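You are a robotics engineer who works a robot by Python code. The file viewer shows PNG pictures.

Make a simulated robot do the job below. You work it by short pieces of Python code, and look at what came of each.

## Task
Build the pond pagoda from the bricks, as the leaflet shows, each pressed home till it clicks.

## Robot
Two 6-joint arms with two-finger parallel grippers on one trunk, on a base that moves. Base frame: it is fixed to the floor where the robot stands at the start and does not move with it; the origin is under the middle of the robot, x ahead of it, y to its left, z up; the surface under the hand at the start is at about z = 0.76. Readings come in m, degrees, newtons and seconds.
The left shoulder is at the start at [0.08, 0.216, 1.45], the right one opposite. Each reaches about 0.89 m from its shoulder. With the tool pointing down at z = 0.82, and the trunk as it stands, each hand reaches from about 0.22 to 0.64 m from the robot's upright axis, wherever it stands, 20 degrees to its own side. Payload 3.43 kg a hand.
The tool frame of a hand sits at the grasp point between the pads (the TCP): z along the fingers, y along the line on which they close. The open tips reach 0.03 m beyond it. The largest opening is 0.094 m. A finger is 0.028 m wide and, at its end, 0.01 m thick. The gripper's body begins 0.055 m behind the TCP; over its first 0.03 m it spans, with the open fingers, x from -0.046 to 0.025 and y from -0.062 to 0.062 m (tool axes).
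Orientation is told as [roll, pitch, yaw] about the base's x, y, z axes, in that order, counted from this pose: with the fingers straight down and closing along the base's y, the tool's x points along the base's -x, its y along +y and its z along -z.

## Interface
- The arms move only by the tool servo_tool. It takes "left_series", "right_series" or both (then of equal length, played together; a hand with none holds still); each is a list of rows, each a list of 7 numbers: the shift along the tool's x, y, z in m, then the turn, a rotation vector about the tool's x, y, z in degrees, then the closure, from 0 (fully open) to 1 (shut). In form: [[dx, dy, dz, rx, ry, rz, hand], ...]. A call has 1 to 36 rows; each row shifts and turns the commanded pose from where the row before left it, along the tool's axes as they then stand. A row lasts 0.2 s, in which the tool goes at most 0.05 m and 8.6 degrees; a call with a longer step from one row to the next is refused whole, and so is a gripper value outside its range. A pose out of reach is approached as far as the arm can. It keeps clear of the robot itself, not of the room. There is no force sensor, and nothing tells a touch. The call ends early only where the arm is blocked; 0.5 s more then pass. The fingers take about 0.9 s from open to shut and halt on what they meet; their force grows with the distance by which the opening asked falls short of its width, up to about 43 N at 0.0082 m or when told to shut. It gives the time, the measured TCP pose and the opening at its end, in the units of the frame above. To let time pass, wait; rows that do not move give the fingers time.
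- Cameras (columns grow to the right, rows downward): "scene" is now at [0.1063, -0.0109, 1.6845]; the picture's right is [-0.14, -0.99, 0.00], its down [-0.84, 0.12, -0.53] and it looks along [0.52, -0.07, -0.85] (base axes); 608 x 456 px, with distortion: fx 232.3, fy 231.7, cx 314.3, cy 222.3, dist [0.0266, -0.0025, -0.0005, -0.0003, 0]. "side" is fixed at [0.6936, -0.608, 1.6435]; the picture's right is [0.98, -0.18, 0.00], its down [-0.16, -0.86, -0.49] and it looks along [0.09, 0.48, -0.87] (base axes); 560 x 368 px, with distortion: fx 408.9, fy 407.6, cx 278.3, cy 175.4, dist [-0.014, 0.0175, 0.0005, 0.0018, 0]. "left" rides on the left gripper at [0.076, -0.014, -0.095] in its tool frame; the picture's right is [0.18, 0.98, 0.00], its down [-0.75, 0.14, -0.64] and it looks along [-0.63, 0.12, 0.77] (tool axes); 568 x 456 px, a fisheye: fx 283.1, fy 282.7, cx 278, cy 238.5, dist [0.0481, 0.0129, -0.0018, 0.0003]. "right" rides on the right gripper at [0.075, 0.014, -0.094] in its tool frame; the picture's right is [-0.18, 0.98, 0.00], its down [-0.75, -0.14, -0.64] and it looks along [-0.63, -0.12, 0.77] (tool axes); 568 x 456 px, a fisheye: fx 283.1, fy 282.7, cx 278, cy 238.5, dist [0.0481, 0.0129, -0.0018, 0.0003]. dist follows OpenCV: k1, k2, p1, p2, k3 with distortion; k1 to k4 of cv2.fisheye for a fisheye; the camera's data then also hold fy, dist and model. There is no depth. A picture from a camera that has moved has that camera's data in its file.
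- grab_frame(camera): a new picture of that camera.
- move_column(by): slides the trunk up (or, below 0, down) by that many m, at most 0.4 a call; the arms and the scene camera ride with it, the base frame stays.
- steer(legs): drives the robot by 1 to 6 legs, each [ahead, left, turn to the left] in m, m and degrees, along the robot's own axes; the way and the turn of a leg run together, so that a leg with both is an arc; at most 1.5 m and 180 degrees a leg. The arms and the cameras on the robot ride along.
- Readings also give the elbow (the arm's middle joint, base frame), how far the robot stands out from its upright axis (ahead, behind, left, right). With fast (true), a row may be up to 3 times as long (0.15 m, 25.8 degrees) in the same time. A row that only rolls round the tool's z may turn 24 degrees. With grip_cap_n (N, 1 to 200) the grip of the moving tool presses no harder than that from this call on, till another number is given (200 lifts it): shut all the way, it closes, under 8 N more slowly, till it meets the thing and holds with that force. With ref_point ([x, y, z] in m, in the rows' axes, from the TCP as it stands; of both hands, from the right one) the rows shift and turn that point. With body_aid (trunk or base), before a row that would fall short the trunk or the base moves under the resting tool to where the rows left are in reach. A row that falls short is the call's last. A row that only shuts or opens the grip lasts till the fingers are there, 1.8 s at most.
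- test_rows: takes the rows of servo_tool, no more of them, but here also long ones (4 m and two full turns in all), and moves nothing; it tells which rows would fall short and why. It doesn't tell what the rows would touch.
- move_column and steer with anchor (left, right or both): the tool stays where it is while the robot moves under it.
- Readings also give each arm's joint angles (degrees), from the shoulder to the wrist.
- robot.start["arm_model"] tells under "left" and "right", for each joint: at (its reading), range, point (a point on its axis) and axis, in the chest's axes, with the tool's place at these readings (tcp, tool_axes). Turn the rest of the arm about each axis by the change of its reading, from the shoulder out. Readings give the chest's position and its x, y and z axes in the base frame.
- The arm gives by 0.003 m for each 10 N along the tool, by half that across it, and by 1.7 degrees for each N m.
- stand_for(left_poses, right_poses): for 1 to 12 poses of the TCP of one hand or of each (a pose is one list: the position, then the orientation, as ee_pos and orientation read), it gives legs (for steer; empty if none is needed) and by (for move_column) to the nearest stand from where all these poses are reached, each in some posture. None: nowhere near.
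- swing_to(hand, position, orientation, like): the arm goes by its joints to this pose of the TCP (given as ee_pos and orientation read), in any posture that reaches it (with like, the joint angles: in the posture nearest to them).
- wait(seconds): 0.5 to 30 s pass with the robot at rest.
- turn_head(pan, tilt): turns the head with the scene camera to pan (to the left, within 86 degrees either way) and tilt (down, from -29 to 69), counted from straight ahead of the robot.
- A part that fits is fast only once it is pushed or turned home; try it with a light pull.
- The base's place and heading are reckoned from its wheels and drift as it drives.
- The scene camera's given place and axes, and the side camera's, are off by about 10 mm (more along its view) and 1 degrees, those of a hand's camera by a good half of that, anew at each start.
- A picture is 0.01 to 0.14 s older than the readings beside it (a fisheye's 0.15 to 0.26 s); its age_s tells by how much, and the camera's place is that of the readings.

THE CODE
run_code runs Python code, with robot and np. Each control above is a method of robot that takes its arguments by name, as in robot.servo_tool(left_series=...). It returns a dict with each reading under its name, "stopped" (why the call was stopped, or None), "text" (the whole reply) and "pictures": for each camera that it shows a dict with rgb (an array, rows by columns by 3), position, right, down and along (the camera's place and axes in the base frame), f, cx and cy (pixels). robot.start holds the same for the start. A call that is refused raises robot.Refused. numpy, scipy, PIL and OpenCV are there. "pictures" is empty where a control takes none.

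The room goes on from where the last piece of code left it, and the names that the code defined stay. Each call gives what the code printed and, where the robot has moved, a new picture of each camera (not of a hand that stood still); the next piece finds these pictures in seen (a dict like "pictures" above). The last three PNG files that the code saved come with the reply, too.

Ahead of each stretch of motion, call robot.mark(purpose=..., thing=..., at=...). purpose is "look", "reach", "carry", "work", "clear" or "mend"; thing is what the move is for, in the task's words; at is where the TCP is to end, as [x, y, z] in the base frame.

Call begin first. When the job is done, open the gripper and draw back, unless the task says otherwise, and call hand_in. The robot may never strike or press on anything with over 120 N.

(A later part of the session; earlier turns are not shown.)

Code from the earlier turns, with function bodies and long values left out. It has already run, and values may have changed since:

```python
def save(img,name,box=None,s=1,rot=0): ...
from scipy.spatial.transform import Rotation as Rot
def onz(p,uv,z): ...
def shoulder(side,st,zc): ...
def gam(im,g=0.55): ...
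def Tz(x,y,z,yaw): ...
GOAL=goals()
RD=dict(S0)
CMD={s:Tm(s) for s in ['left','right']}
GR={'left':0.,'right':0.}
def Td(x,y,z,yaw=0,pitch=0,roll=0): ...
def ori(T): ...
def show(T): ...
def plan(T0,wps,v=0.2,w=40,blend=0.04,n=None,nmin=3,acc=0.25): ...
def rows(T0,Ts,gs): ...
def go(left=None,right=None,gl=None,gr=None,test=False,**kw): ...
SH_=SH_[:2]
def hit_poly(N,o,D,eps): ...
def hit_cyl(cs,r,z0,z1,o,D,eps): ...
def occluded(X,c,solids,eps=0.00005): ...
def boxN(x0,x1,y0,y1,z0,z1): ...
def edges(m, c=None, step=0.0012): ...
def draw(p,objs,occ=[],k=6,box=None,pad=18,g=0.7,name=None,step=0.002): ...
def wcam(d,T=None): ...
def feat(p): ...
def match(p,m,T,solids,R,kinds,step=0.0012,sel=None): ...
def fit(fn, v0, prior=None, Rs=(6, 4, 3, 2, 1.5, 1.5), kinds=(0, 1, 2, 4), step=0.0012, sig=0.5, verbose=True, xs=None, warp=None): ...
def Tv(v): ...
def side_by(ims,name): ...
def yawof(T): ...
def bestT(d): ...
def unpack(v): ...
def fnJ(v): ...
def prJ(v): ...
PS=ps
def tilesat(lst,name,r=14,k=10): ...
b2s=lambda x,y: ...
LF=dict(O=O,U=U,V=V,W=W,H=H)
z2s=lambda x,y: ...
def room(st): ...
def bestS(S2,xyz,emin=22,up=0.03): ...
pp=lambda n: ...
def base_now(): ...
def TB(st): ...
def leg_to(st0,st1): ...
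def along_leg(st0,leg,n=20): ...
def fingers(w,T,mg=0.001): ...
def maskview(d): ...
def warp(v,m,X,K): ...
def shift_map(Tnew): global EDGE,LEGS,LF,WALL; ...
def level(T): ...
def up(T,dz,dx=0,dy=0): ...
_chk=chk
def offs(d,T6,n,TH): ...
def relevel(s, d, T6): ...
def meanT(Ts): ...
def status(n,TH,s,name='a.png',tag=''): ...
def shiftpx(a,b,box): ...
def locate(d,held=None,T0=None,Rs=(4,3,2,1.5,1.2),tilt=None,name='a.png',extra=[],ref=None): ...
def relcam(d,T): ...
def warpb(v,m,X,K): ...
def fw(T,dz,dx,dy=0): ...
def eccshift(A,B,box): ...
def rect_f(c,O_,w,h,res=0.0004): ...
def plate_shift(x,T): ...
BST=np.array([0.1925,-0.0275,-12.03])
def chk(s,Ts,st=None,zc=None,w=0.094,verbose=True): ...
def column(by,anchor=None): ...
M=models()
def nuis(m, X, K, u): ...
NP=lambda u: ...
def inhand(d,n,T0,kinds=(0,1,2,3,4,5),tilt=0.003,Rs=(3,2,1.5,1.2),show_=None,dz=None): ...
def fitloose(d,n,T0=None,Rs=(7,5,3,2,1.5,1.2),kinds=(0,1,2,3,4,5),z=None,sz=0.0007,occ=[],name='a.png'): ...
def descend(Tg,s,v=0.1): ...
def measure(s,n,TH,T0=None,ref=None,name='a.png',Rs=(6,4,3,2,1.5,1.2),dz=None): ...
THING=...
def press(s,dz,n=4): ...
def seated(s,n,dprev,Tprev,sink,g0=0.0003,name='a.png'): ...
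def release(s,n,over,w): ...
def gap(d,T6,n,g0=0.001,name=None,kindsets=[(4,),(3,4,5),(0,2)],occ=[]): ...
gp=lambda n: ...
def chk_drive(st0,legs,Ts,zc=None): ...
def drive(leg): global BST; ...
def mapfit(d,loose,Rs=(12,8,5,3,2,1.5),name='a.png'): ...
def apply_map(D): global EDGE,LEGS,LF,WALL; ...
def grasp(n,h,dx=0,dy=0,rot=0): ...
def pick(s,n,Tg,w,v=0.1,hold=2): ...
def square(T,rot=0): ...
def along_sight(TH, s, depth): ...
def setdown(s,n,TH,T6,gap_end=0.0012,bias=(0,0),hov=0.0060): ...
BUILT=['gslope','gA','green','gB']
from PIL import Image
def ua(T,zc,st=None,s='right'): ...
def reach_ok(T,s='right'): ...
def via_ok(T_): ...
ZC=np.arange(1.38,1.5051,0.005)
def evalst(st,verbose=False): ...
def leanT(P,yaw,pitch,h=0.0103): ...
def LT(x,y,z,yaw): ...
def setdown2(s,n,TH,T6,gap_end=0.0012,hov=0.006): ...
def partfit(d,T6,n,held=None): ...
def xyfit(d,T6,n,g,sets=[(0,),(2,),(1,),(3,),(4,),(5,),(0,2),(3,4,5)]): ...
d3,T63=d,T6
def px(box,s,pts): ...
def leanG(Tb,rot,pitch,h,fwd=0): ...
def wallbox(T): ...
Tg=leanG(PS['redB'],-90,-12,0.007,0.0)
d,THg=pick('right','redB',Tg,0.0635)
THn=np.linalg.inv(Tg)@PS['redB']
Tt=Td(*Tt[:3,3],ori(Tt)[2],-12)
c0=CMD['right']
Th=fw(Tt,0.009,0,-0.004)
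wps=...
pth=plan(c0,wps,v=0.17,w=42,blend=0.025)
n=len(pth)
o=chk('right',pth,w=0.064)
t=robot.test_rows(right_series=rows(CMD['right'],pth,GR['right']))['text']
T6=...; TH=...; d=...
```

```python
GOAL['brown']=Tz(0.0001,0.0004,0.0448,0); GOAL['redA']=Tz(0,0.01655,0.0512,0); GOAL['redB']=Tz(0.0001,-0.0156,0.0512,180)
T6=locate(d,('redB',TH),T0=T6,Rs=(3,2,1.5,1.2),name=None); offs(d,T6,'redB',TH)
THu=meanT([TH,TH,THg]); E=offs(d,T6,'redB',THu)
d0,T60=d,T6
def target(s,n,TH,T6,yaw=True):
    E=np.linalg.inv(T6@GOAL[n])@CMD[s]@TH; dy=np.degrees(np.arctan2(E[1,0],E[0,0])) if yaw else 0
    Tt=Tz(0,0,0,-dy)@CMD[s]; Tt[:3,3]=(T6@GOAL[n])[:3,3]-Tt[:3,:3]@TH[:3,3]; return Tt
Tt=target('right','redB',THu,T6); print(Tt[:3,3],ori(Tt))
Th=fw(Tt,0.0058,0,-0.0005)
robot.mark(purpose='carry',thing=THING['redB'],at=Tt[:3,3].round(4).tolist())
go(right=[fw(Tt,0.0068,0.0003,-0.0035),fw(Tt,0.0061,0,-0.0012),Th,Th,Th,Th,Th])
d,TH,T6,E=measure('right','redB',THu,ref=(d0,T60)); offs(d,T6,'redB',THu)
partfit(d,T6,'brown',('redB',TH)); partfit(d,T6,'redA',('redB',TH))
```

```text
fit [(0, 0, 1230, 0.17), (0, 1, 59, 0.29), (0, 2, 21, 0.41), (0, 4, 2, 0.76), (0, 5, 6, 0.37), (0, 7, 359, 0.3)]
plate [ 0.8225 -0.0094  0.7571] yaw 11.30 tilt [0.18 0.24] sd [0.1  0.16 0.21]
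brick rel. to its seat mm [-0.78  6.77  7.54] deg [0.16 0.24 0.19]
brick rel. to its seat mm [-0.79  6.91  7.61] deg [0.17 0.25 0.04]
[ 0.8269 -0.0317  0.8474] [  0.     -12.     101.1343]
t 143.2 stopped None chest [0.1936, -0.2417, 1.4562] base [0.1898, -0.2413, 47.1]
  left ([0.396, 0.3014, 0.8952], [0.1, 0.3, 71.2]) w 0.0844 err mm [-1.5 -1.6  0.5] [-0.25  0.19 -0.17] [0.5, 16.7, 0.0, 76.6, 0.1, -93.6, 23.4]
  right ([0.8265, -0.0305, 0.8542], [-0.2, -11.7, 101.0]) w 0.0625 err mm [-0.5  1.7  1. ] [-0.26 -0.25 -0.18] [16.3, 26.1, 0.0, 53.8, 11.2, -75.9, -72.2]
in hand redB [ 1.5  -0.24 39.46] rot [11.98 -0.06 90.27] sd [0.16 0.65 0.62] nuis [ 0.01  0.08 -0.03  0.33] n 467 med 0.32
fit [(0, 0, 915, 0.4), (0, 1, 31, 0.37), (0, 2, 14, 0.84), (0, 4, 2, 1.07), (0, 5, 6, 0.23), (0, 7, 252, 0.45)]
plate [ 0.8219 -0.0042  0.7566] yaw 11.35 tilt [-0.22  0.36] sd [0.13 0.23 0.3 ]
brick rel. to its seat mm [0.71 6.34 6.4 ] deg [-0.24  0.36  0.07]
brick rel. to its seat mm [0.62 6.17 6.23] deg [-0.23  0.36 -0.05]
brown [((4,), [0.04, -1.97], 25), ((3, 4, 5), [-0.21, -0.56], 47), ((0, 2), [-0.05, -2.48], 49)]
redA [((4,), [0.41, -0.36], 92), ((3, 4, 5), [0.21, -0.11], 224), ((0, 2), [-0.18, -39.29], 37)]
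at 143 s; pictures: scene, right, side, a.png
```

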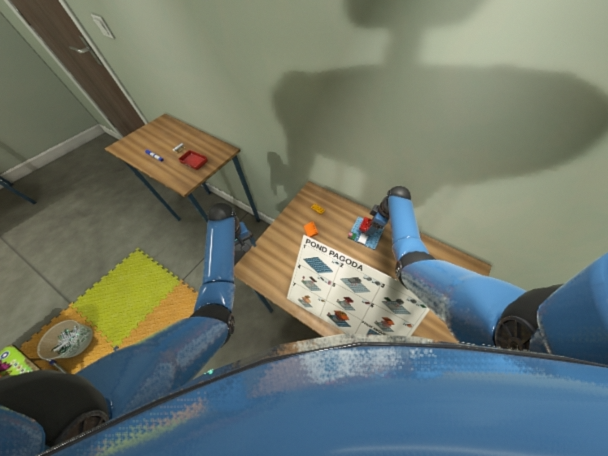

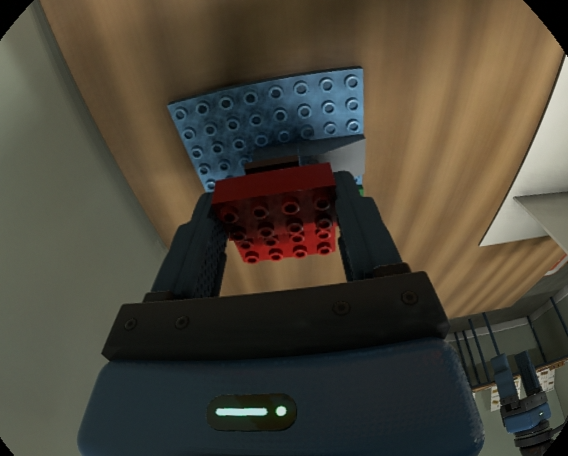

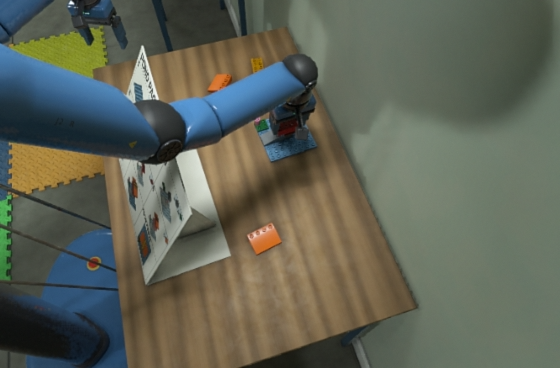

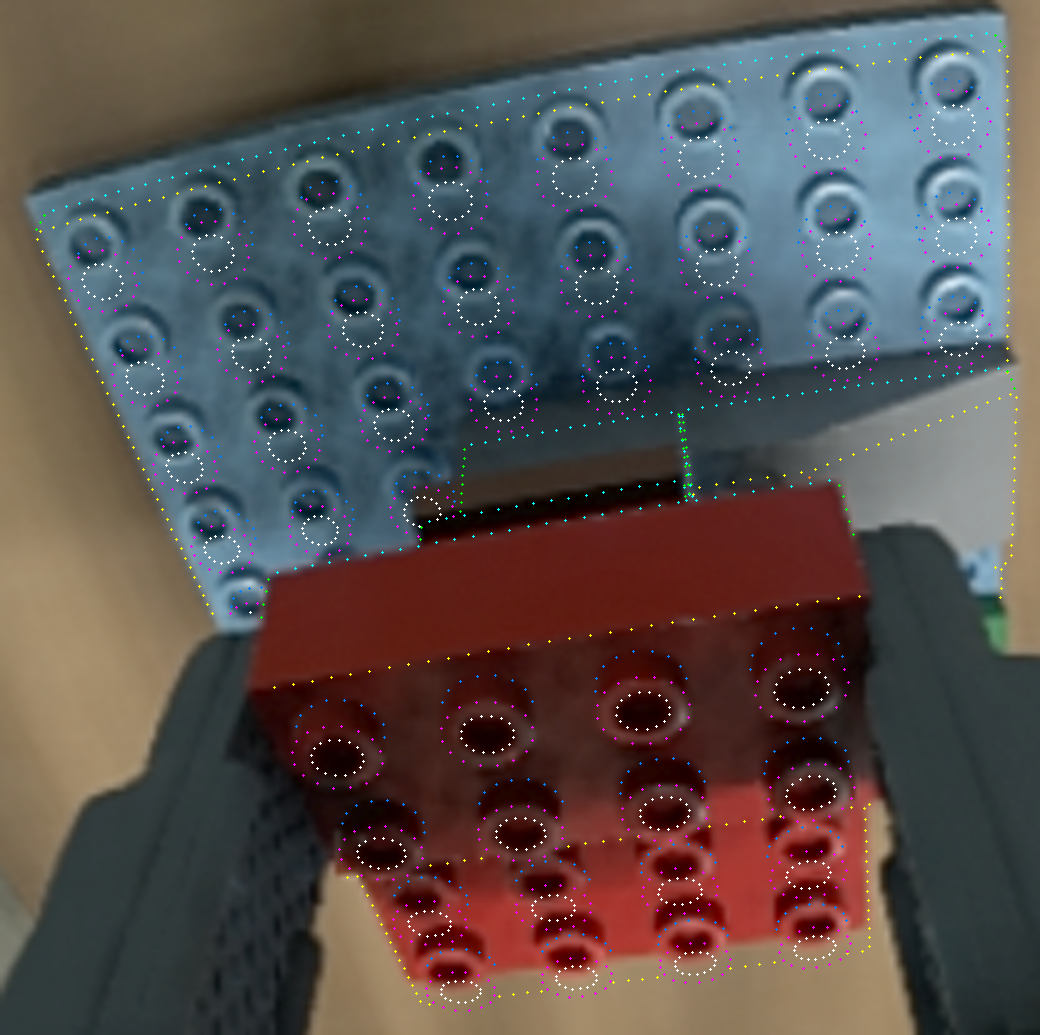

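```python
T6=locate(d,('redB',TH),T0=T60,Rs=(6,4,3,2,1.5,1.2)); offs(d,T6,'redB',TH); THu=meanT([THu,THu,TH]); offs(d,T6,'redB',THu)
partfit(d,T6,'brown',('redB',TH)); partfit(d,T6,'redA',('redB',TH))
save(d['p']['rgb'],'b.png',(200,130,350,275),7)
```

```text
fit [(0, 0, 1259, 0.18), (0, 1, 77, 0.28), (0, 2, 22, 0.66), (0, 3, 4, 0.8), (0, 4, 6, 0.85), (0, 5, 37, 0.3), (0, 7, 325, 0.3)]
plate [ 0.8229 -0.0091  0.7566] yaw 11.22 tilt [0.2  0.24] sd [0.09 0.14 0.2 ]
brick rel. to its seat mm [0.52 0.88 6.49] deg [0.19 0.24 0.2 ]
brick rel. to its seat mm [0.46 0.77 6.37] deg [0.19 0.24 0.12]
brown [((4,), [1.05, -1.46], 2), ((3, 4, 5), [1.92, -0.52], 23), ((0, 2), [-0.14, 0.04], 59)]
redA [((4,), [0.06, 0.35], 128), ((3, 4, 5), [0.07, 0.23], 274), ((0, 2), [0.09, -0.73], 67)]
at 143 s; pictures: a.png, b.png
```

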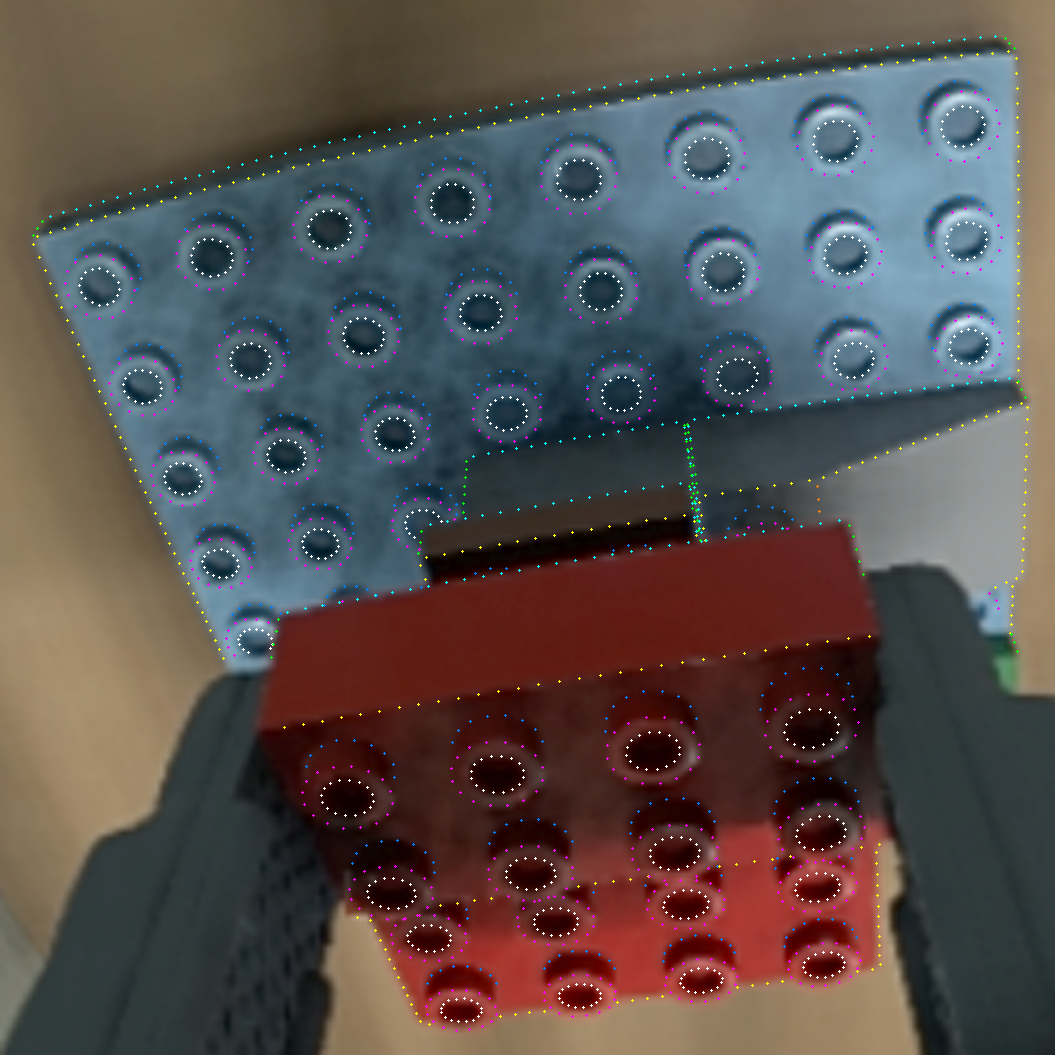

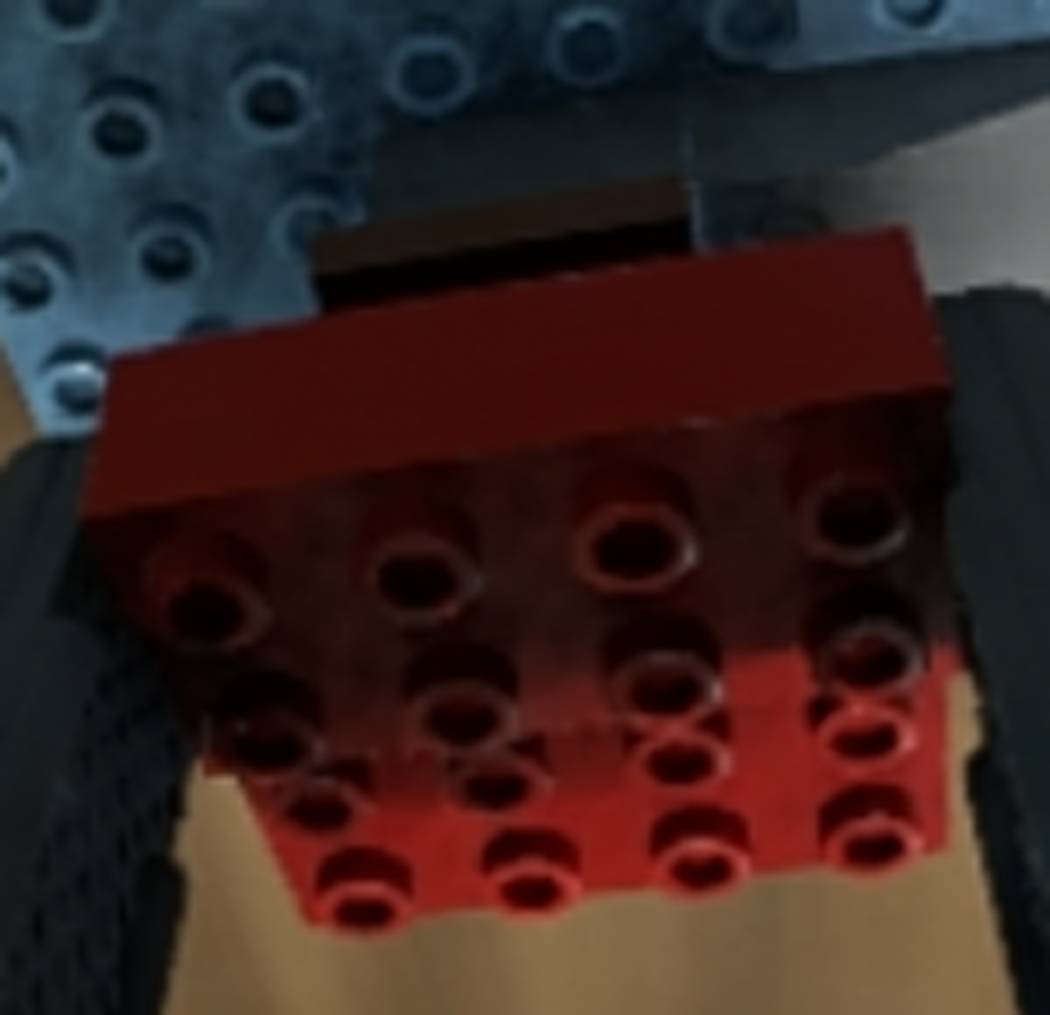

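```python
d1,T61=d,T6
Tt=target('right','redB',THu,T6,yaw=False)
robot.mark(purpose='work',thing=THING['redB'],at=Tt[:3,3].round(4).tolist())
go(right=[up(Tt,z) for z in (0.006,0.0055,0.005,0.0043,0.0035,0.0025,0.0016,0.0016,0.0016)])
d,TH,T6,E=measure('right','redB',THu,T0=up(T61,-0.001)); offs(d,T6,'redB',THu)
partfit(d,T6,'brown',('redB',TH)); partfit(d,T6,'redA',('redB',TH))
```

```text
t 145.1 stopped None chest [0.193, -0.242, 1.4562] base [0.1898, -0.2413, 47.1]
  left ([0.3957, 0.3012, 0.8953], [0.0, 0.3, 71.2]) w 0.0844 err mm [-1.8 -1.8  0.6] [-0.28  0.1  -0.17] [0.5, 16.7, 0.0, 76.6, 0.1, -93.5, 23.4]
  right ([0.8256, -0.0305, 0.8504], [-0.2, -11.7, 101.0]) w 0.0625 err mm [-1.7  0.8  2. ] [-0.26 -0.25 -0.18] [16.2, 26.6, 0.0, 52.4, 11.2, -75.0, -72.4]
in hand redB [ 1.59 -0.24 39.36] rot [11.98 -0.09 90.4 ] sd [0.16 0.64 0.61] nuis [ 0.02  0.08 -0.04  0.19] n 471 med 0.32
fit [(0, 0, 1255, 0.19), (0, 1, 72, 0.34), (0, 2, 22, 0.52), (0, 3, 4, 0.95), (0, 4, 4, 0.9), (0, 5, 30, 0.3), (0, 7, 347, 0.29)]
plate [ 0.823  -0.0089  0.7547] yaw 11.18 tilt [0.26 0.18] sd [0.09 0.14 0.19]
brick rel. to its seat mm [0.17 0.28 3.69] deg [0.24 0.18 0.36]
brick rel. to its seat mm [0.12 0.07 3.49] deg [0.25 0.18 0.16]
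brown [((4,), [0.07, 1.11], 27), ((3, 4, 5), [0.44, 1.4], 47), ((0, 2), [0.21, 1.68], 56)]
redA [((4,), [0.07, 0.34], 128), ((3, 4, 5), [0.07, 0.17], 293), ((0, 2), [-0.02, -0.68], 70)]
at 145 s; pictures: scene, right, side, a.png
```

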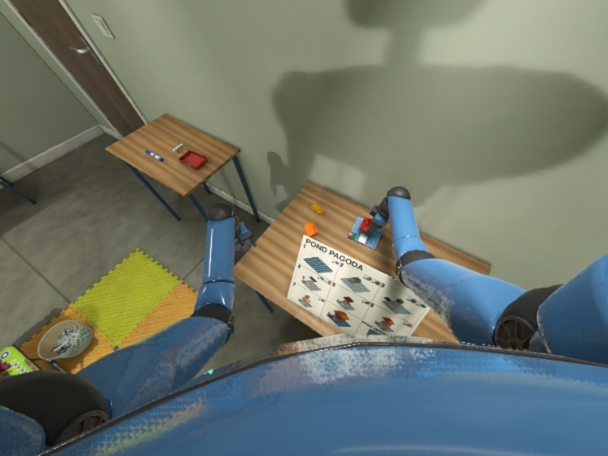

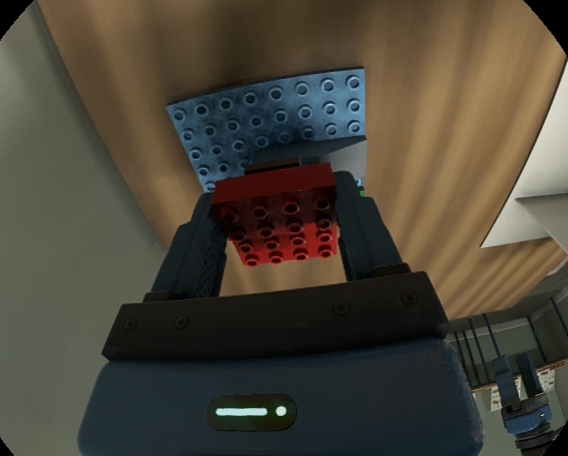

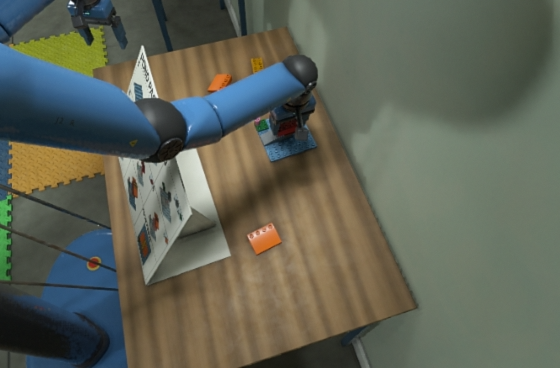

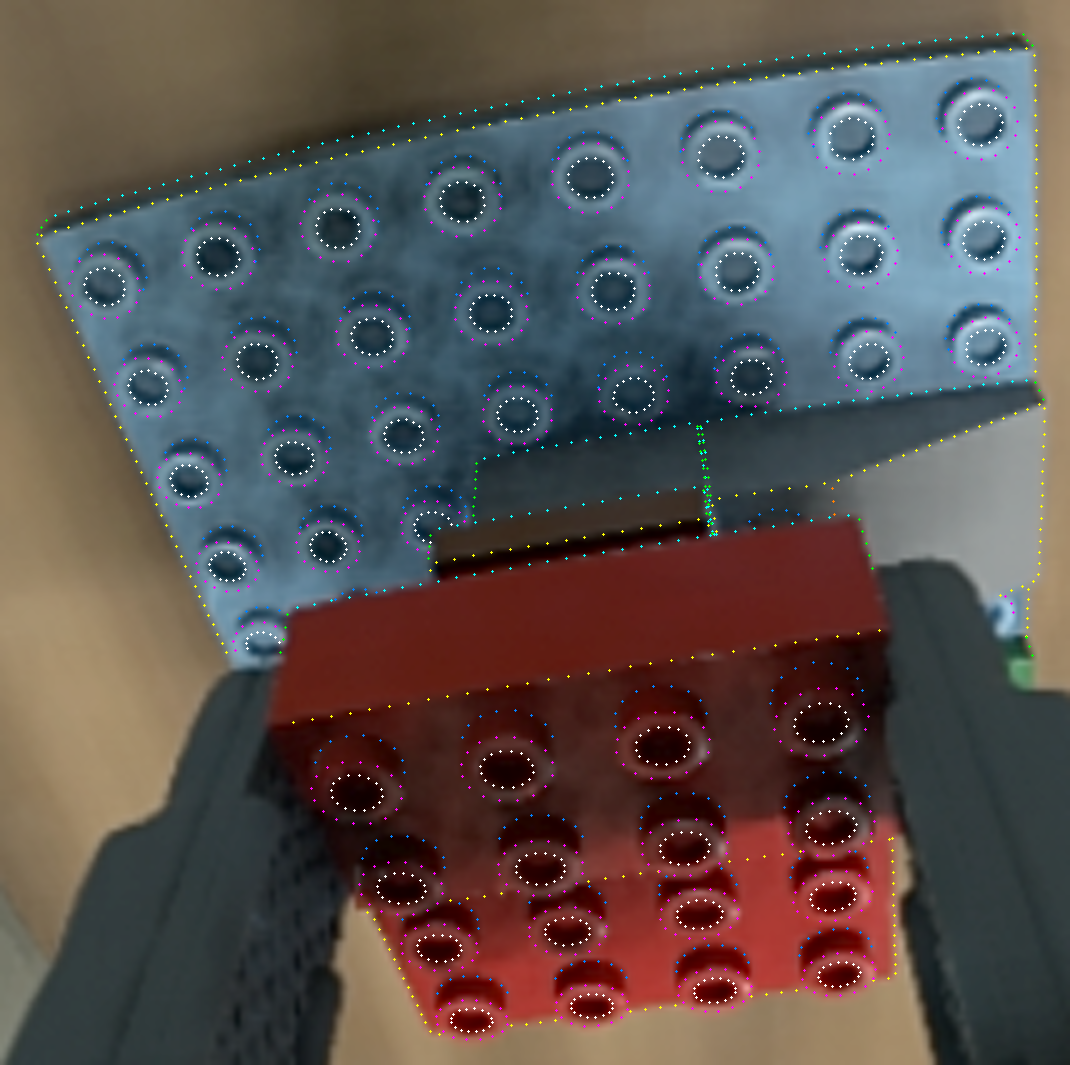

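```python
dp,Tp=d,T6
c0=CMD['right'].copy()
seq=[fw(c0,-0.0125*f,0,0.0007*f) for f in (0.2,0.5,0.8,1,1,1)]
go(right=seq)
d,T6=seated('right','redB',dp,Tp,0.003)
TH3=inhand(d,'redB',THu); offs(d,T6,'redB',THu); partfit(d,T6,'redA',('redB',THu))
save(d['p']['rgb'],'b.png',(200,130,350,275),7)
```

```text
t 146.4 stopped None chest [0.1896, -0.2438, 1.4566] base [0.1897, -0.2413, 47.1]
  left ([0.3944, 0.2999, 0.8968], [-0.1, 0.2, 71.2]) w 0.0844 err mm [-3.1 -3.1  2.1] [-0.22 -0.03 -0.17] [0.5, 16.7, 0.0, 76.5, 0.1, -93.5, 23.4]
  right ([0.8264, -0.0316, 0.8474], [-0.2, -11.9, 101.0]) w 0.0625 err mm [-0.7 -1.  11.5] [-0.06 -0.21 -0.18] [16.4, 27.7, 0.0, 49.5, 11.6, -73.4, -73.0]
fit [(0, 0, 1244, 0.19), (0, 1, 68, 0.35), (0, 2, 23, 0.53), (0, 3, 1, 1.08), (0, 4, 2, 0.72), (0, 5, 8, 0.48), (0, 7, 395, 0.29)]
plate [ 0.8229 -0.0083  0.7457] yaw 11.14 tilt [0.04 0.1 ] sd [0.09 0.14 0.19]
redB gap mm ['(4,) 0.22 (0.32, n 125)', '(3, 4, 5) -0.06 (0.29, n 320)', '(0, 2) -0.45 (0.36, n 100)']
tool above plate top mm 82.04 chest pitch [-0.0026, -0.0011, 1.0]
in hand redB [ 1.48 -0.27 39.56] rot [11.98 -0.06 90.29] sd [0.16 0.64 0.61] nuis [ 0.    0.09 -0.04  0.31] n 470 med 0.31
brick rel. to its seat mm [0.04 0.23 0.03] deg [0.03 0.1  0.2 ]
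redA [((4,), [0.08, 0.13], 128), ((3, 4, 5), [0.06, -0.09], 304), ((0, 2), [-0.11, -0.99], 99)]
at 146 s; pictures: scene, right, side, a.png, b.png
```

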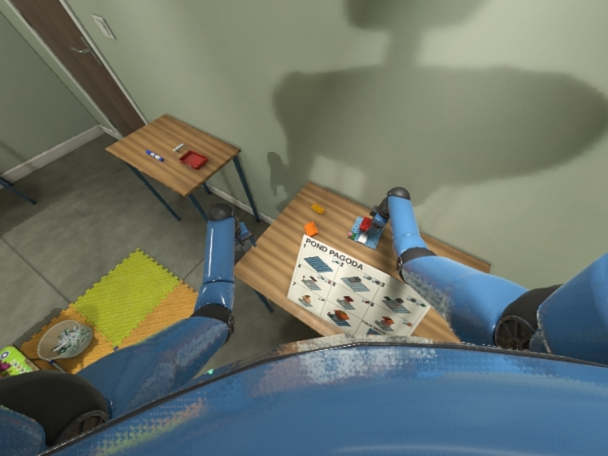

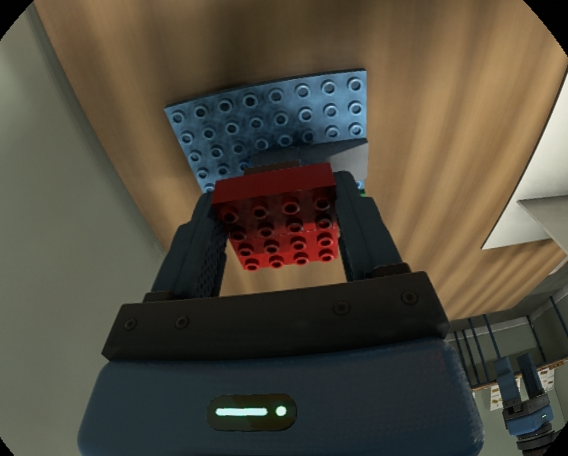

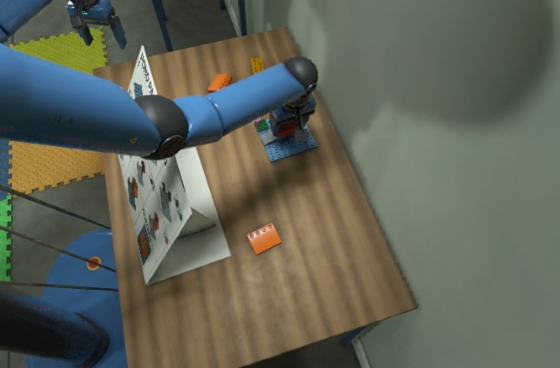

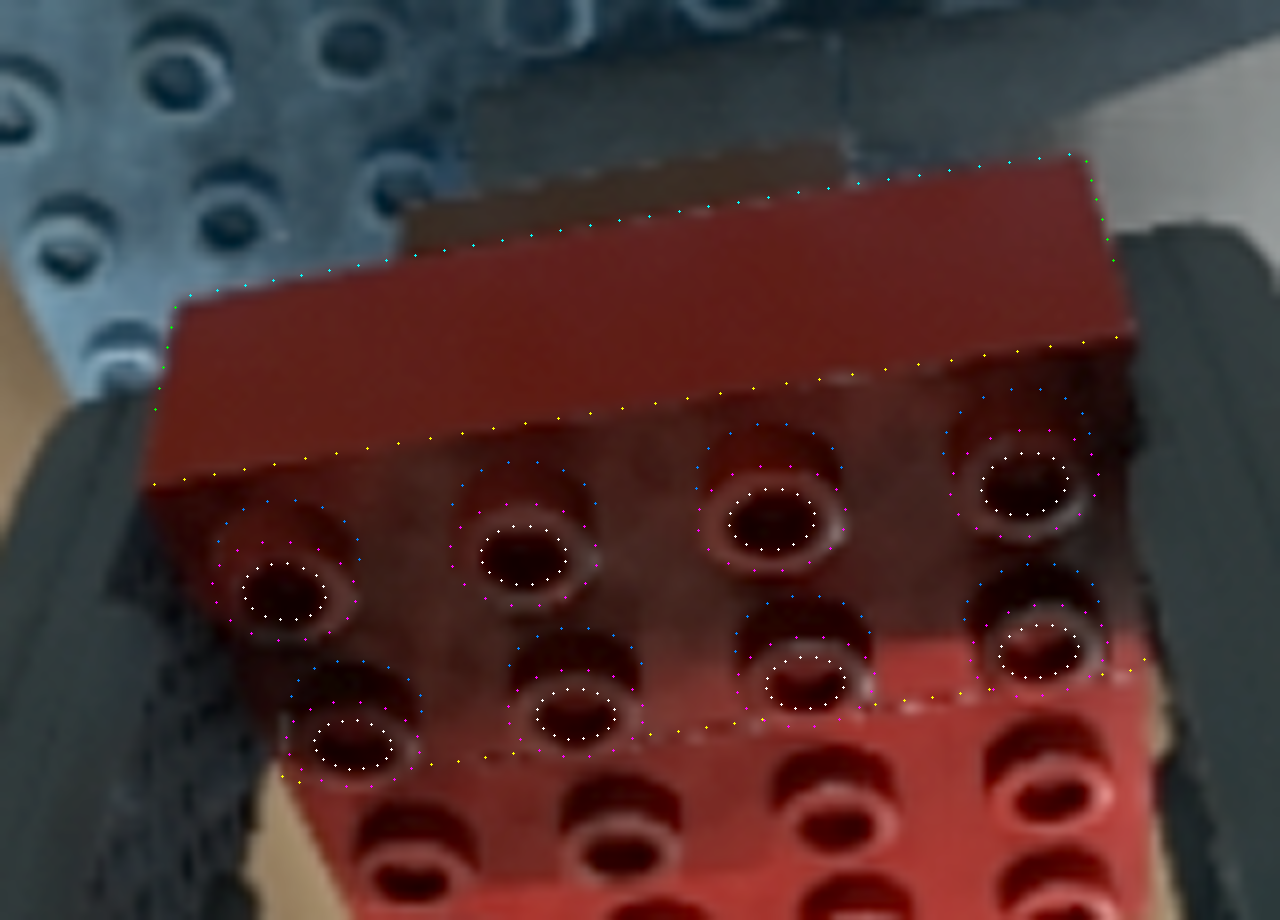

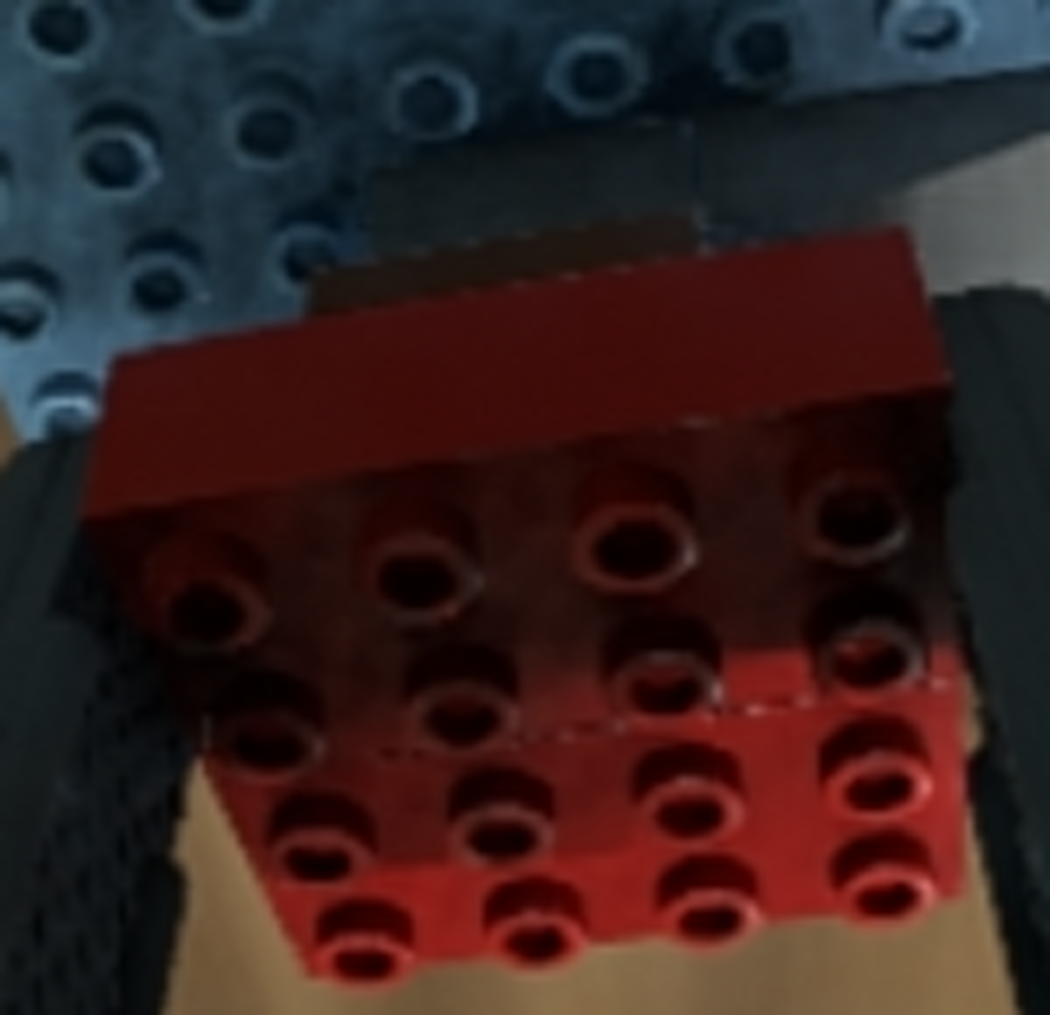

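```python
BUILT.append('redB')
dn=[x for x in SH_ if x['tag']=='near pink'][-1]; dh=[x for x in SH_ if x['tag']=='hover pink'][-1]
Image.fromarray(np.hstack([gam(dn['p']['rgb']),gam(dh['p']['rgb'])])).resize((1704,684)).save('a.png')
pc=wcam(dn); print('skirt',onz(pc,np.array([[200.,205],[150,125],[100,50],[75,10]]),0).round(2))
pc=wcam(dh); print('wood',onz(pc,np.array([[48.,155],[0,163],[85,60],[100,40]]),0).round(2))
print(M['orA']); print(PS['orA'][:3,3],yawof(PS['orA']))
```

```text
skirt [[ 1.06 -0.92  0.  ]
 [ 0.68 -0.95  0.  ]
 [ 0.35 -1.    0.  ]
 [ 0.17 -1.02 -0.  ]]
wood [[-0.1  -1.21  0.  ]
 [-0.35 -1.49  0.  ]
 [-0.2  -0.79  0.  ]
 [-0.21 -0.69  0.  ]]
{'kind': 'slope', 'nx': 3, 'ny': 4, 'h': 0.0192, 'a': 0.02375, 'b': 0.03175, 'prof': [(-0.02375, 0), (0.02375, 0), (0.02375, 0.0192), (0.008, 0.0192), (-0.02375, 0.0064)], 'studs': [(0.016, -0.024), (0.016, -0.008), (0.016, 0.008), (0.016, 0.024)]}
[0.6775 0.1933 0.7562] -31.49298482173293
at 146 s; pictures: a.png
```

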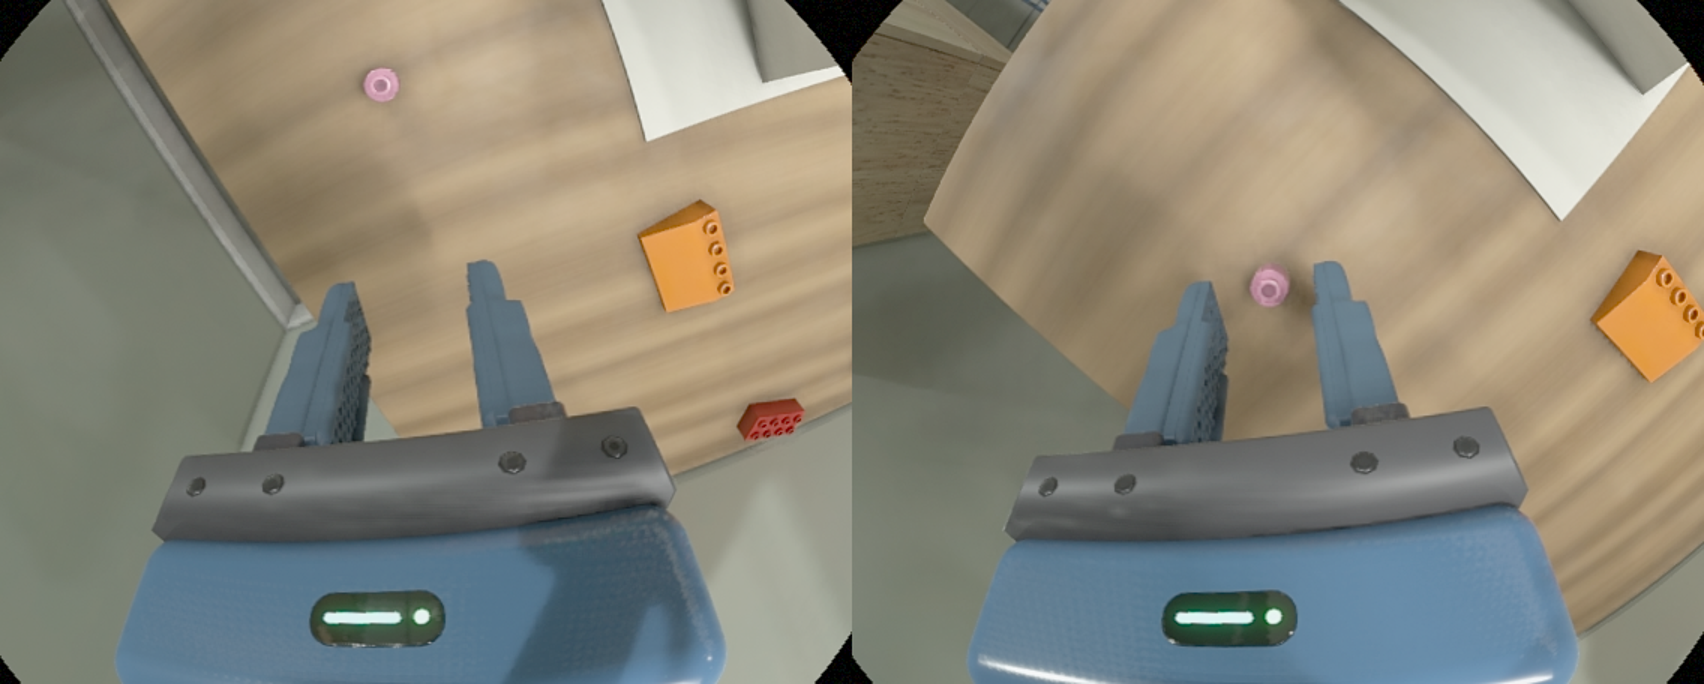

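```python
PS['plate']=Tz(0.8240,-0.0110,0.7560,11.15); PS['orB']=Tz(0.7222,-0.2875,0.7560,107.8); PS['orA']=Tz(0.6775,0.1933,0.7560,-31.3)
GOAL['orA']=Tz(0,0.0245,0.0704,-90); GOAL['orB']=Tz(0,-0.0236,0.0704,90); GOAL['yel']=Tz(0,0.00045,0.0896,0)
PS['yel']=fitloose(d3,'yel',name='a.png',Rs=(10,7,5,3,2,1.5,1.2))
PL=PS['plate']
gA_=grasp('orA',0.039,dx=0.008); gB_=grasp('orB',0.039,dx=0.008,rot=180); gY_=grasp('yel',0.0347,rot=-90)
def place_of(n,Tg): return level(PL@GOAL[n]@np.linalg.inv(np.linalg.inv(Tg)@PS[n]))
GOAL['yel']=Tz(0,0.00045,0.0896,0)
tasksL={'orApick':(gA_,(0,0.035)),'orAplace':(place_of('orA',gA_),(-0.018,0.03)),'orBpick':(gB_,(0,0.035)),'orBplace':(place_of('orB',gB_),(-0.018,0.03)),'yelpick':(gY_,(0,0.035)),'yelplace':(place_of('yel',gY_),(-0.018,0.03))}
for k,v in tasksL.items(): print(k,v[0][:3,3].round(3),ori(v[0]).round(1))
def evalL(st,verbose=False):
    res={}
    for k,(T_,dz) in tasksL.items():
        ok=[]
        for z in ZC:
            Ts=[up(T_,a) for a in dz]
            u=[ua(x,z,st,'left') for x in Ts]
            if min(a[0] for a in u)<-11.5 or max(abs(a[2]) for a in u)>102: continue
            o=_chk('left',Ts,st,z,0.078,False)
            if o[:,3].min()<25: continue
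            ok.append((z,o[:,0].min(),o[:,1].min()))
        res[k]=np.array(ok)
    if verbose:
        for k,a in res.items():
            g=a[a[:,1]>=0.02] if len(a) else a
            print(k,'best %.0f at %.3f hand %.0f'%(a[:,1].max()*1000,a[a[:,1].argmax(),0],a[0,2]*1000) if len(a) else None,'range>=20mm',g[[0,-1],0].round(3) if len(g) else None)
    return res
for h in (-25,-33,-41,-49):
    for y in np.arange(-0.08,0.061,0.02):
        xs_=np.arange(0.25,0.05,-0.002); x=next(x for x in xs_ if room(np.array([x,y,h]))[0]>=0.02)
        st=np.array([x,y,h]); r=evalL(st); sc=[(a[:,1].max()*1000 if len(a) else -99) for a in r.values()]
        print(st.round(3),shoulder('left',st,0)[:2].round(3),np.round(sc),round(room(st)[1],3))
```

```text
yel [0.7924 0.2428 0.7564] yaw 88.65 sd [0.24 0.82 0.66] nuis [-0.13  0.08 -0.17  0.74] n 497 med 0.4
orApick [0.684 0.189 0.795] [  0.    0.  -31.3]
orAplace [0.821 0.005 0.865] [  0.    0.  -78.8]
orBpick [ 0.72  -0.28   0.795] [  0.    0.  -72.2]
orBplace [ 0.827 -0.026  0.865] [  0.    0.  -78.9]
yelpick [0.792 0.243 0.791] [ 0.   0.  -1.4]
yelplace [ 0.824 -0.011  0.88 ] [  0.    0.  -78.8]
[  0.18  -0.08 -25.  ] [0.343 0.082] [20. 80. 16. 88. 74. 83.] 0.121
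[  0.178  -0.06  -25.   ] [0.341 0.102] [26. 83. 11. 93. 76. 87.] 0.102
[  0.176  -0.04  -25.   ] [0.339 0.122] [33. 88.  8. 94. 86. 92.] 0.083
[  0.174  -0.02  -25.   ] [0.337 0.142] [ 41.  94. -99.  90.  96.  98.] 0.064
[  0.172   0.    -25.   ] [0.335 0.162] [ 49.  95. -99.  87. 102. 105.] 0.045
[  0.17   0.02 -25.  ] [0.333 0.182] [ 56.  91. -99.  84. 109. 102.] 0.026
[  0.168   0.04  -25.   ] [0.331 0.202] [ 64.  88. -99.  77. 117. 100.] 0.007
[  0.164   0.06  -25.   ] [0.327 0.222] [ 71.  83. -99.  73. 126.  89.] -0.012
[  0.172  -0.08  -33.   ] [0.356 0.057] [11. 71. 23. 77. 66. 74.] 0.139
[  0.17  -0.06 -33.  ] [0.354 0.077] [17. 74. 18. 81. 72. 77.] 0.119
[  0.168  -0.04  -33.   ] [0.352 0.097] [23. 77. 17. 85. 80. 80.] 0.1
[  0.166  -0.02  -33.   ] [0.35  0.117] [30. 81.  9. 91. 88. 85.] 0.081
[  0.164   0.    -33.   ] [0.348 0.137] [38. 86.  5. 98. 98. 90.] 0.062
[  0.162   0.02  -33.   ] [0.346 0.157] [ 46.  92. -99.  94. 104.  96.] 0.043
[  0.158   0.04  -33.   ] [0.342 0.177] [ 54.  94. -99.  87. 112. 105.] 0.024
[  0.156   0.06  -33.   ] [0.34  0.197] [ 62.  91. -99.  85. 119. 103.] 0.006
[  0.168  -0.08  -41.   ] [0.37 0.03] [ 4. 64. 26. 68. 61. 66.] 0.15
[  0.164  -0.06  -41.   ] [0.366 0.05 ] [ 8. 67. 25. 72. 66. 69.] 0.133
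[  0.162  -0.04  -41.   ] [0.364 0.07 ] [13. 69. 23. 75. 72. 72.] 0.114
[  0.16  -0.02 -41.  ] [0.362 0.09 ] [19. 72. 18. 79. 79. 75.] 0.096
[  0.158   0.    -41.   ] [0.36 0.11] [27. 75. 13. 84. 87. 79.] 0.078
[  0.156   0.02  -41.   ] [0.358 0.13 ] [35. 79.  9. 90. 96. 83.] 0.06
[  0.154   0.04  -41.   ] [0.356 0.15 ] [ 43.  84.   6.  97. 102.  89.] 0.041
[  0.152   0.06  -41.   ] [0.354 0.17 ] [ 51.  90. -99.  94. 108.  95.] 0.023
[  0.166  -0.08  -49.   ] [0.381 0.001] [ 1. 58. 21. 62. 63. 59.] 0.16
[  0.164  -0.06  -49.   ] [0.379 0.021] [ 2. 59. 32. 64. 63. 61.] 0.142
[  0.16  -0.04 -49.  ] [0.375 0.041] [ 4. 62. 30. 67. 68. 64.] 0.124
[  0.158  -0.02  -49.   ] [0.373 0.061] [ 9. 64. 28. 70. 72. 67.] 0.106
[  0.156   0.    -49.   ] [0.371 0.081] [15. 67. 22. 73. 78. 70.] 0.088
[  0.154   0.02  -49.   ] [0.369 0.101] [22. 70. 21. 77. 86. 73.] 0.07
[  0.152   0.04  -49.   ] [0.367 0.121] [30. 73. 17. 82. 89. 77.] 0.053
[  0.15   0.06 -49.  ] [0.365 0.141] [38. 77.  9. 88. 95. 81.] 0.036
at 146 s; pictures: a.png
```

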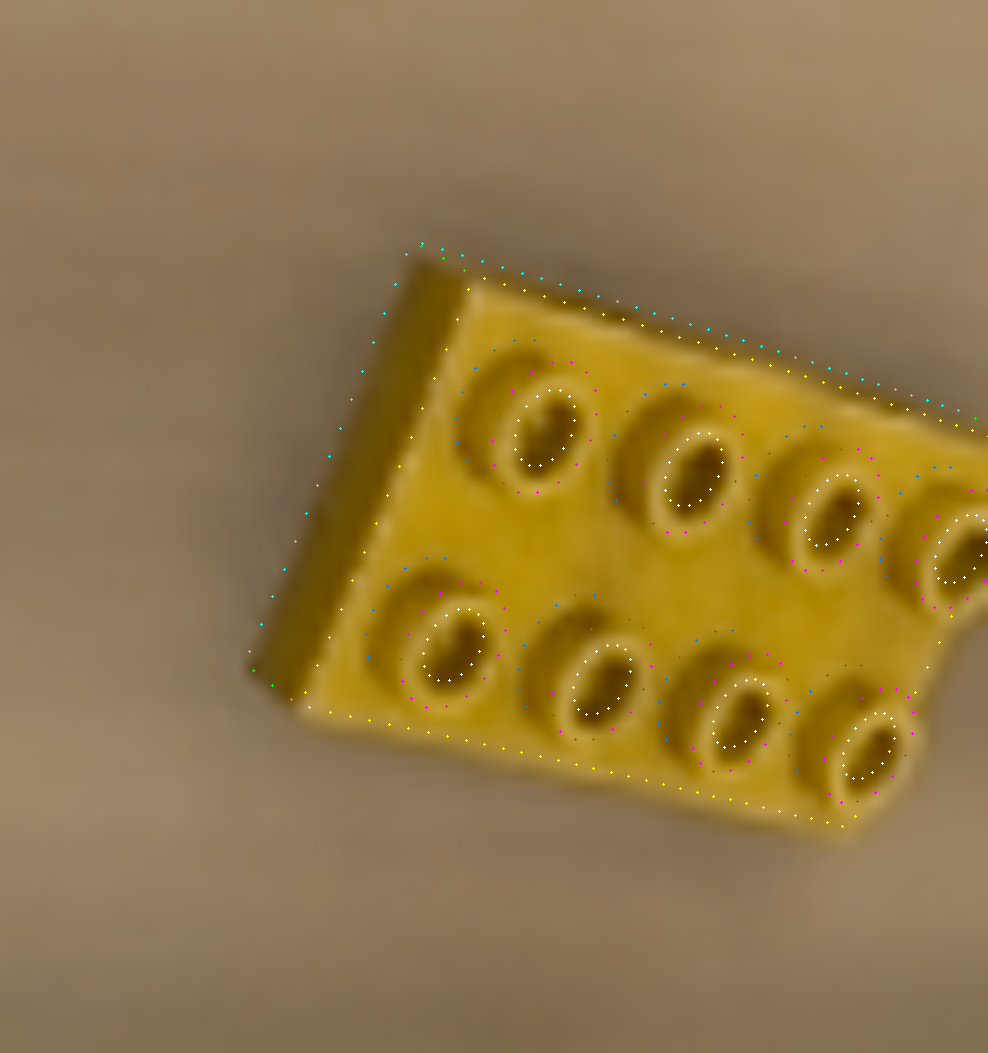

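```python
ZC=np.arange(1.38,1.5051,0.0025)
def bestz(T_,st,dz=(0,0.035),s='left',w=0.078):
    b=(-1,None,None)
    for z in ZC:
        Ts=[up(T_,a) for a in dz]; u=[ua(x,z,st,s) for x in Ts]
        if min(a[0] for a in u)<-11.5 or max(abs(a[2]) for a in u)>102: continue
        o=_chk(s,Ts,st,z,w,False)
        if o[:,3].min()<24: continue
        if o[:,0].min()>b[0]: b=(o[:,0].min(),z,o[:,1].min())
    return (round(b[0]*1000),b[1] and round(b[1],3),b[2] and round(b[2]*1000))
for h,y in ((-41,-0.01),(-45,0.005),(-49,0.02),(-55,0.04),(-60,0.06)):
    xs_=np.arange(0.25,0.05,-0.001); x=next(x for x in xs_ if room(np.array([x,y,h]))[0]>=0.018); st=np.array([x,y,h])
    print(st,np.round(room(st),3),shoulder('left',st,0)[:2].round(3))
    print('  orA',[(p,bestz(leanG(PS['orA']@Tz(0.008,0,0,0),0,p,0.006),st)) for p in (-10,0,10)])
    print('  orB',[(p,bestz(leanG(PS['orB']@Tz(0.008,0,0,0),180,p,0.006),st)) for p in (-10,0,10)])
print(LF)
```

```text
[  0.162  -0.01  -41.   ] [0.018 0.086] [0.364 0.1  ]
  orA [(-10, (32, np.float64(1.505), 122)), (0, (22, np.float64(1.505), 136)), (10, (21, np.float64(1.505), 140))]
  orB [(-10, (21, np.float64(1.472), 64)), (0, (20, np.float64(1.437), 71)), (10, (5, np.float64(1.382), 80))]
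[  0.159   0.005 -45.   ] [0.018 0.078] [0.368 0.101]
  orA [(-10, (31, np.float64(1.505), 122)), (0, (22, np.float64(1.505), 136)), (10, (20, np.float64(1.505), 140))]
  orB [(-10, (22, np.float64(1.475), 64)), (0, (21, np.float64(1.44), 71)), (10, (8, np.float64(1.387), 80))]
[  0.157   0.02  -49.   ] [0.018 0.069] [0.372 0.101]
  orA [(-10, (31, np.float64(1.505), 122)), (0, (22, np.float64(1.505), 136)), (10, (20, np.float64(1.505), 140))]
  orB [(-10, (23, np.float64(1.477), 64)), (0, (22, np.float64(1.442), 71)), (10, (8, np.float64(1.39), 80))]
[  0.155   0.04  -55.   ] [0.019 0.059] [0.377 0.098]
  orA [(-10, (29, np.float64(1.505), 122)), (0, (20, np.float64(1.505), 136)), (10, (18, np.float64(1.505), 140))]
  orB [(-10, (26, np.float64(1.485), 64)), (0, (25, np.float64(1.45), 71)), (10, (10, np.float64(1.397), 80))]
[  0.155   0.06  -60.   ] [0.019 0.046] [0.382 0.099]
  orA [(-10, (28, np.float64(1.505), 122)), (0, (19, np.float64(1.505), 136)), (10, (17, np.float64(1.505), 140))]
  orB [(-10, (27, np.float64(1.487), 64)), (0, (26, np.float64(1.452), 71)), (10, (13, np.float64(1.402), 80))]
{'O': array([0.5362, 0.0953, 1.023 ]), 'U': array([ 0.1672, -0.9859,  0.    ]), 'V': array([-0.4996, -0.0847, -0.8621]), 'W': np.float64(0.4187708203779246), 'H': np.float64(0.3027387811677079)}
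at 146 s; pictures: none, as the robot has not moved
```

```python
stC=np.array([0.156,0.02,-49.]); leg=leg_to(BST,stC); print(leg,room(stC))
zc=RD['chest position'][2]
for p in (-3,-4,-5,-6):
    Tg=leanG(PS['orB']@Tz(0.0085,0,0,0),180,p,0.006); print(p,end=' '); _chk('left',[Tg,up(Tg,0.015),up(Tg,0.035),up(Tg,0.06)],stC,zc,0.078,True)
Lend=Td(0.715,-0.275,1.085,-68,-6); L0=TB(BST)@np.linalg.inv(TB(stC))@Lend; print(show(L0))
over=0.7566-0.7457; cu=fw(CMD['right'],over,0,-0.0007)
for zr in (0.90,0.93,0.96):
    R0=Td(cu[0,3]+0.004,cu[1,3]-0.025,zr,101,-12); print(zr); chk_drive(BST,[leg],{'left':L0,'right':R0},zc)
pl_=plan(CMD['left'],[L0],v=0.2); chk('left',pl_)
print(robot.test_rows(left_series=rows(CMD['left'],pl_,GR['left']))['text'])
```

```text
[-0.047145417032279306, 0.29485196676410574, -96.34242800064462] (np.float64(0.019189697445355362), 0.0693056165031618)
-3 left clear mm arm 24 hand 69 wall 197 | elbow 23.1..52.8 wristpitch max 77 yaw 2..2
-4 left clear mm arm 21 hand 68 wall 198 | elbow 27.1..54.1 wristpitch max 77 yaw 2..2
-5 left clear mm arm 18 hand 68 wall 198 | elbow 30.1..55.4 wristpitch max 76 yaw 2..2
-6 left clear mm arm 15 hand 67 wall 199 | elbow 32.6..56.6 wristpitch max 76 yaw 3..3
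([0.4254, 0.3463, 1.085], [0.0, -6.0, 28.34])
0.9
end [  0.156   0.02  -49.   ] stay margin 0.016 leg margin 0.069 [ 16.  48.  81. 114. 145. 129. 106.  82.  58.  34.]
left [ 66.  63. 153.] ends ([0.715, -0.275, 1.085], [0.0, -6.0, -68.0])
right [36. 91. 60.] ends ([0.2701, -0.6339, 0.9], [0.0, -12.0, 4.66])
0.93
end [  0.156   0.02  -49.   ] stay margin 0.016 leg margin 0.069 [ 16.  48.  81. 114. 145. 129. 106.  82.  58.  34.]
left [ 66.  63. 153.] ends ([0.715, -0.275, 1.085], [0.0, -6.0, -68.0])
right [39. 87. 60.] ends ([0.2701, -0.6339, 0.93], [0.0, -12.0, 4.66])
0.96
end [  0.156   0.02  -49.   ] stay margin 0.016 leg margin 0.069 [ 16.  48.  81. 114. 145. 129. 106.  82.  58.  34.]
left [ 66.  63. 153.] ends ([0.715, -0.275, 1.085], [0.0, -6.0, -68.0])
right [41. 87. 60.] ends ([0.2701, -0.6339, 0.96], [0.0, -12.0, 4.66])
left clear mm arm 214 hand 155 wall 444 | elbow 77.0..94.3 wristpitch max 116 yaw 1..2
left hand would fall short: row 8 (row 8: joint 5 at its end (1 is at the shoulder); short by 0.007 m and 1.0 degrees; the last pose is in reach with the trunk moved by 0.05 m; with body_aid the robot looks for a place from which the rows are in reach)
at 146 s; pictures: scene, side
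```

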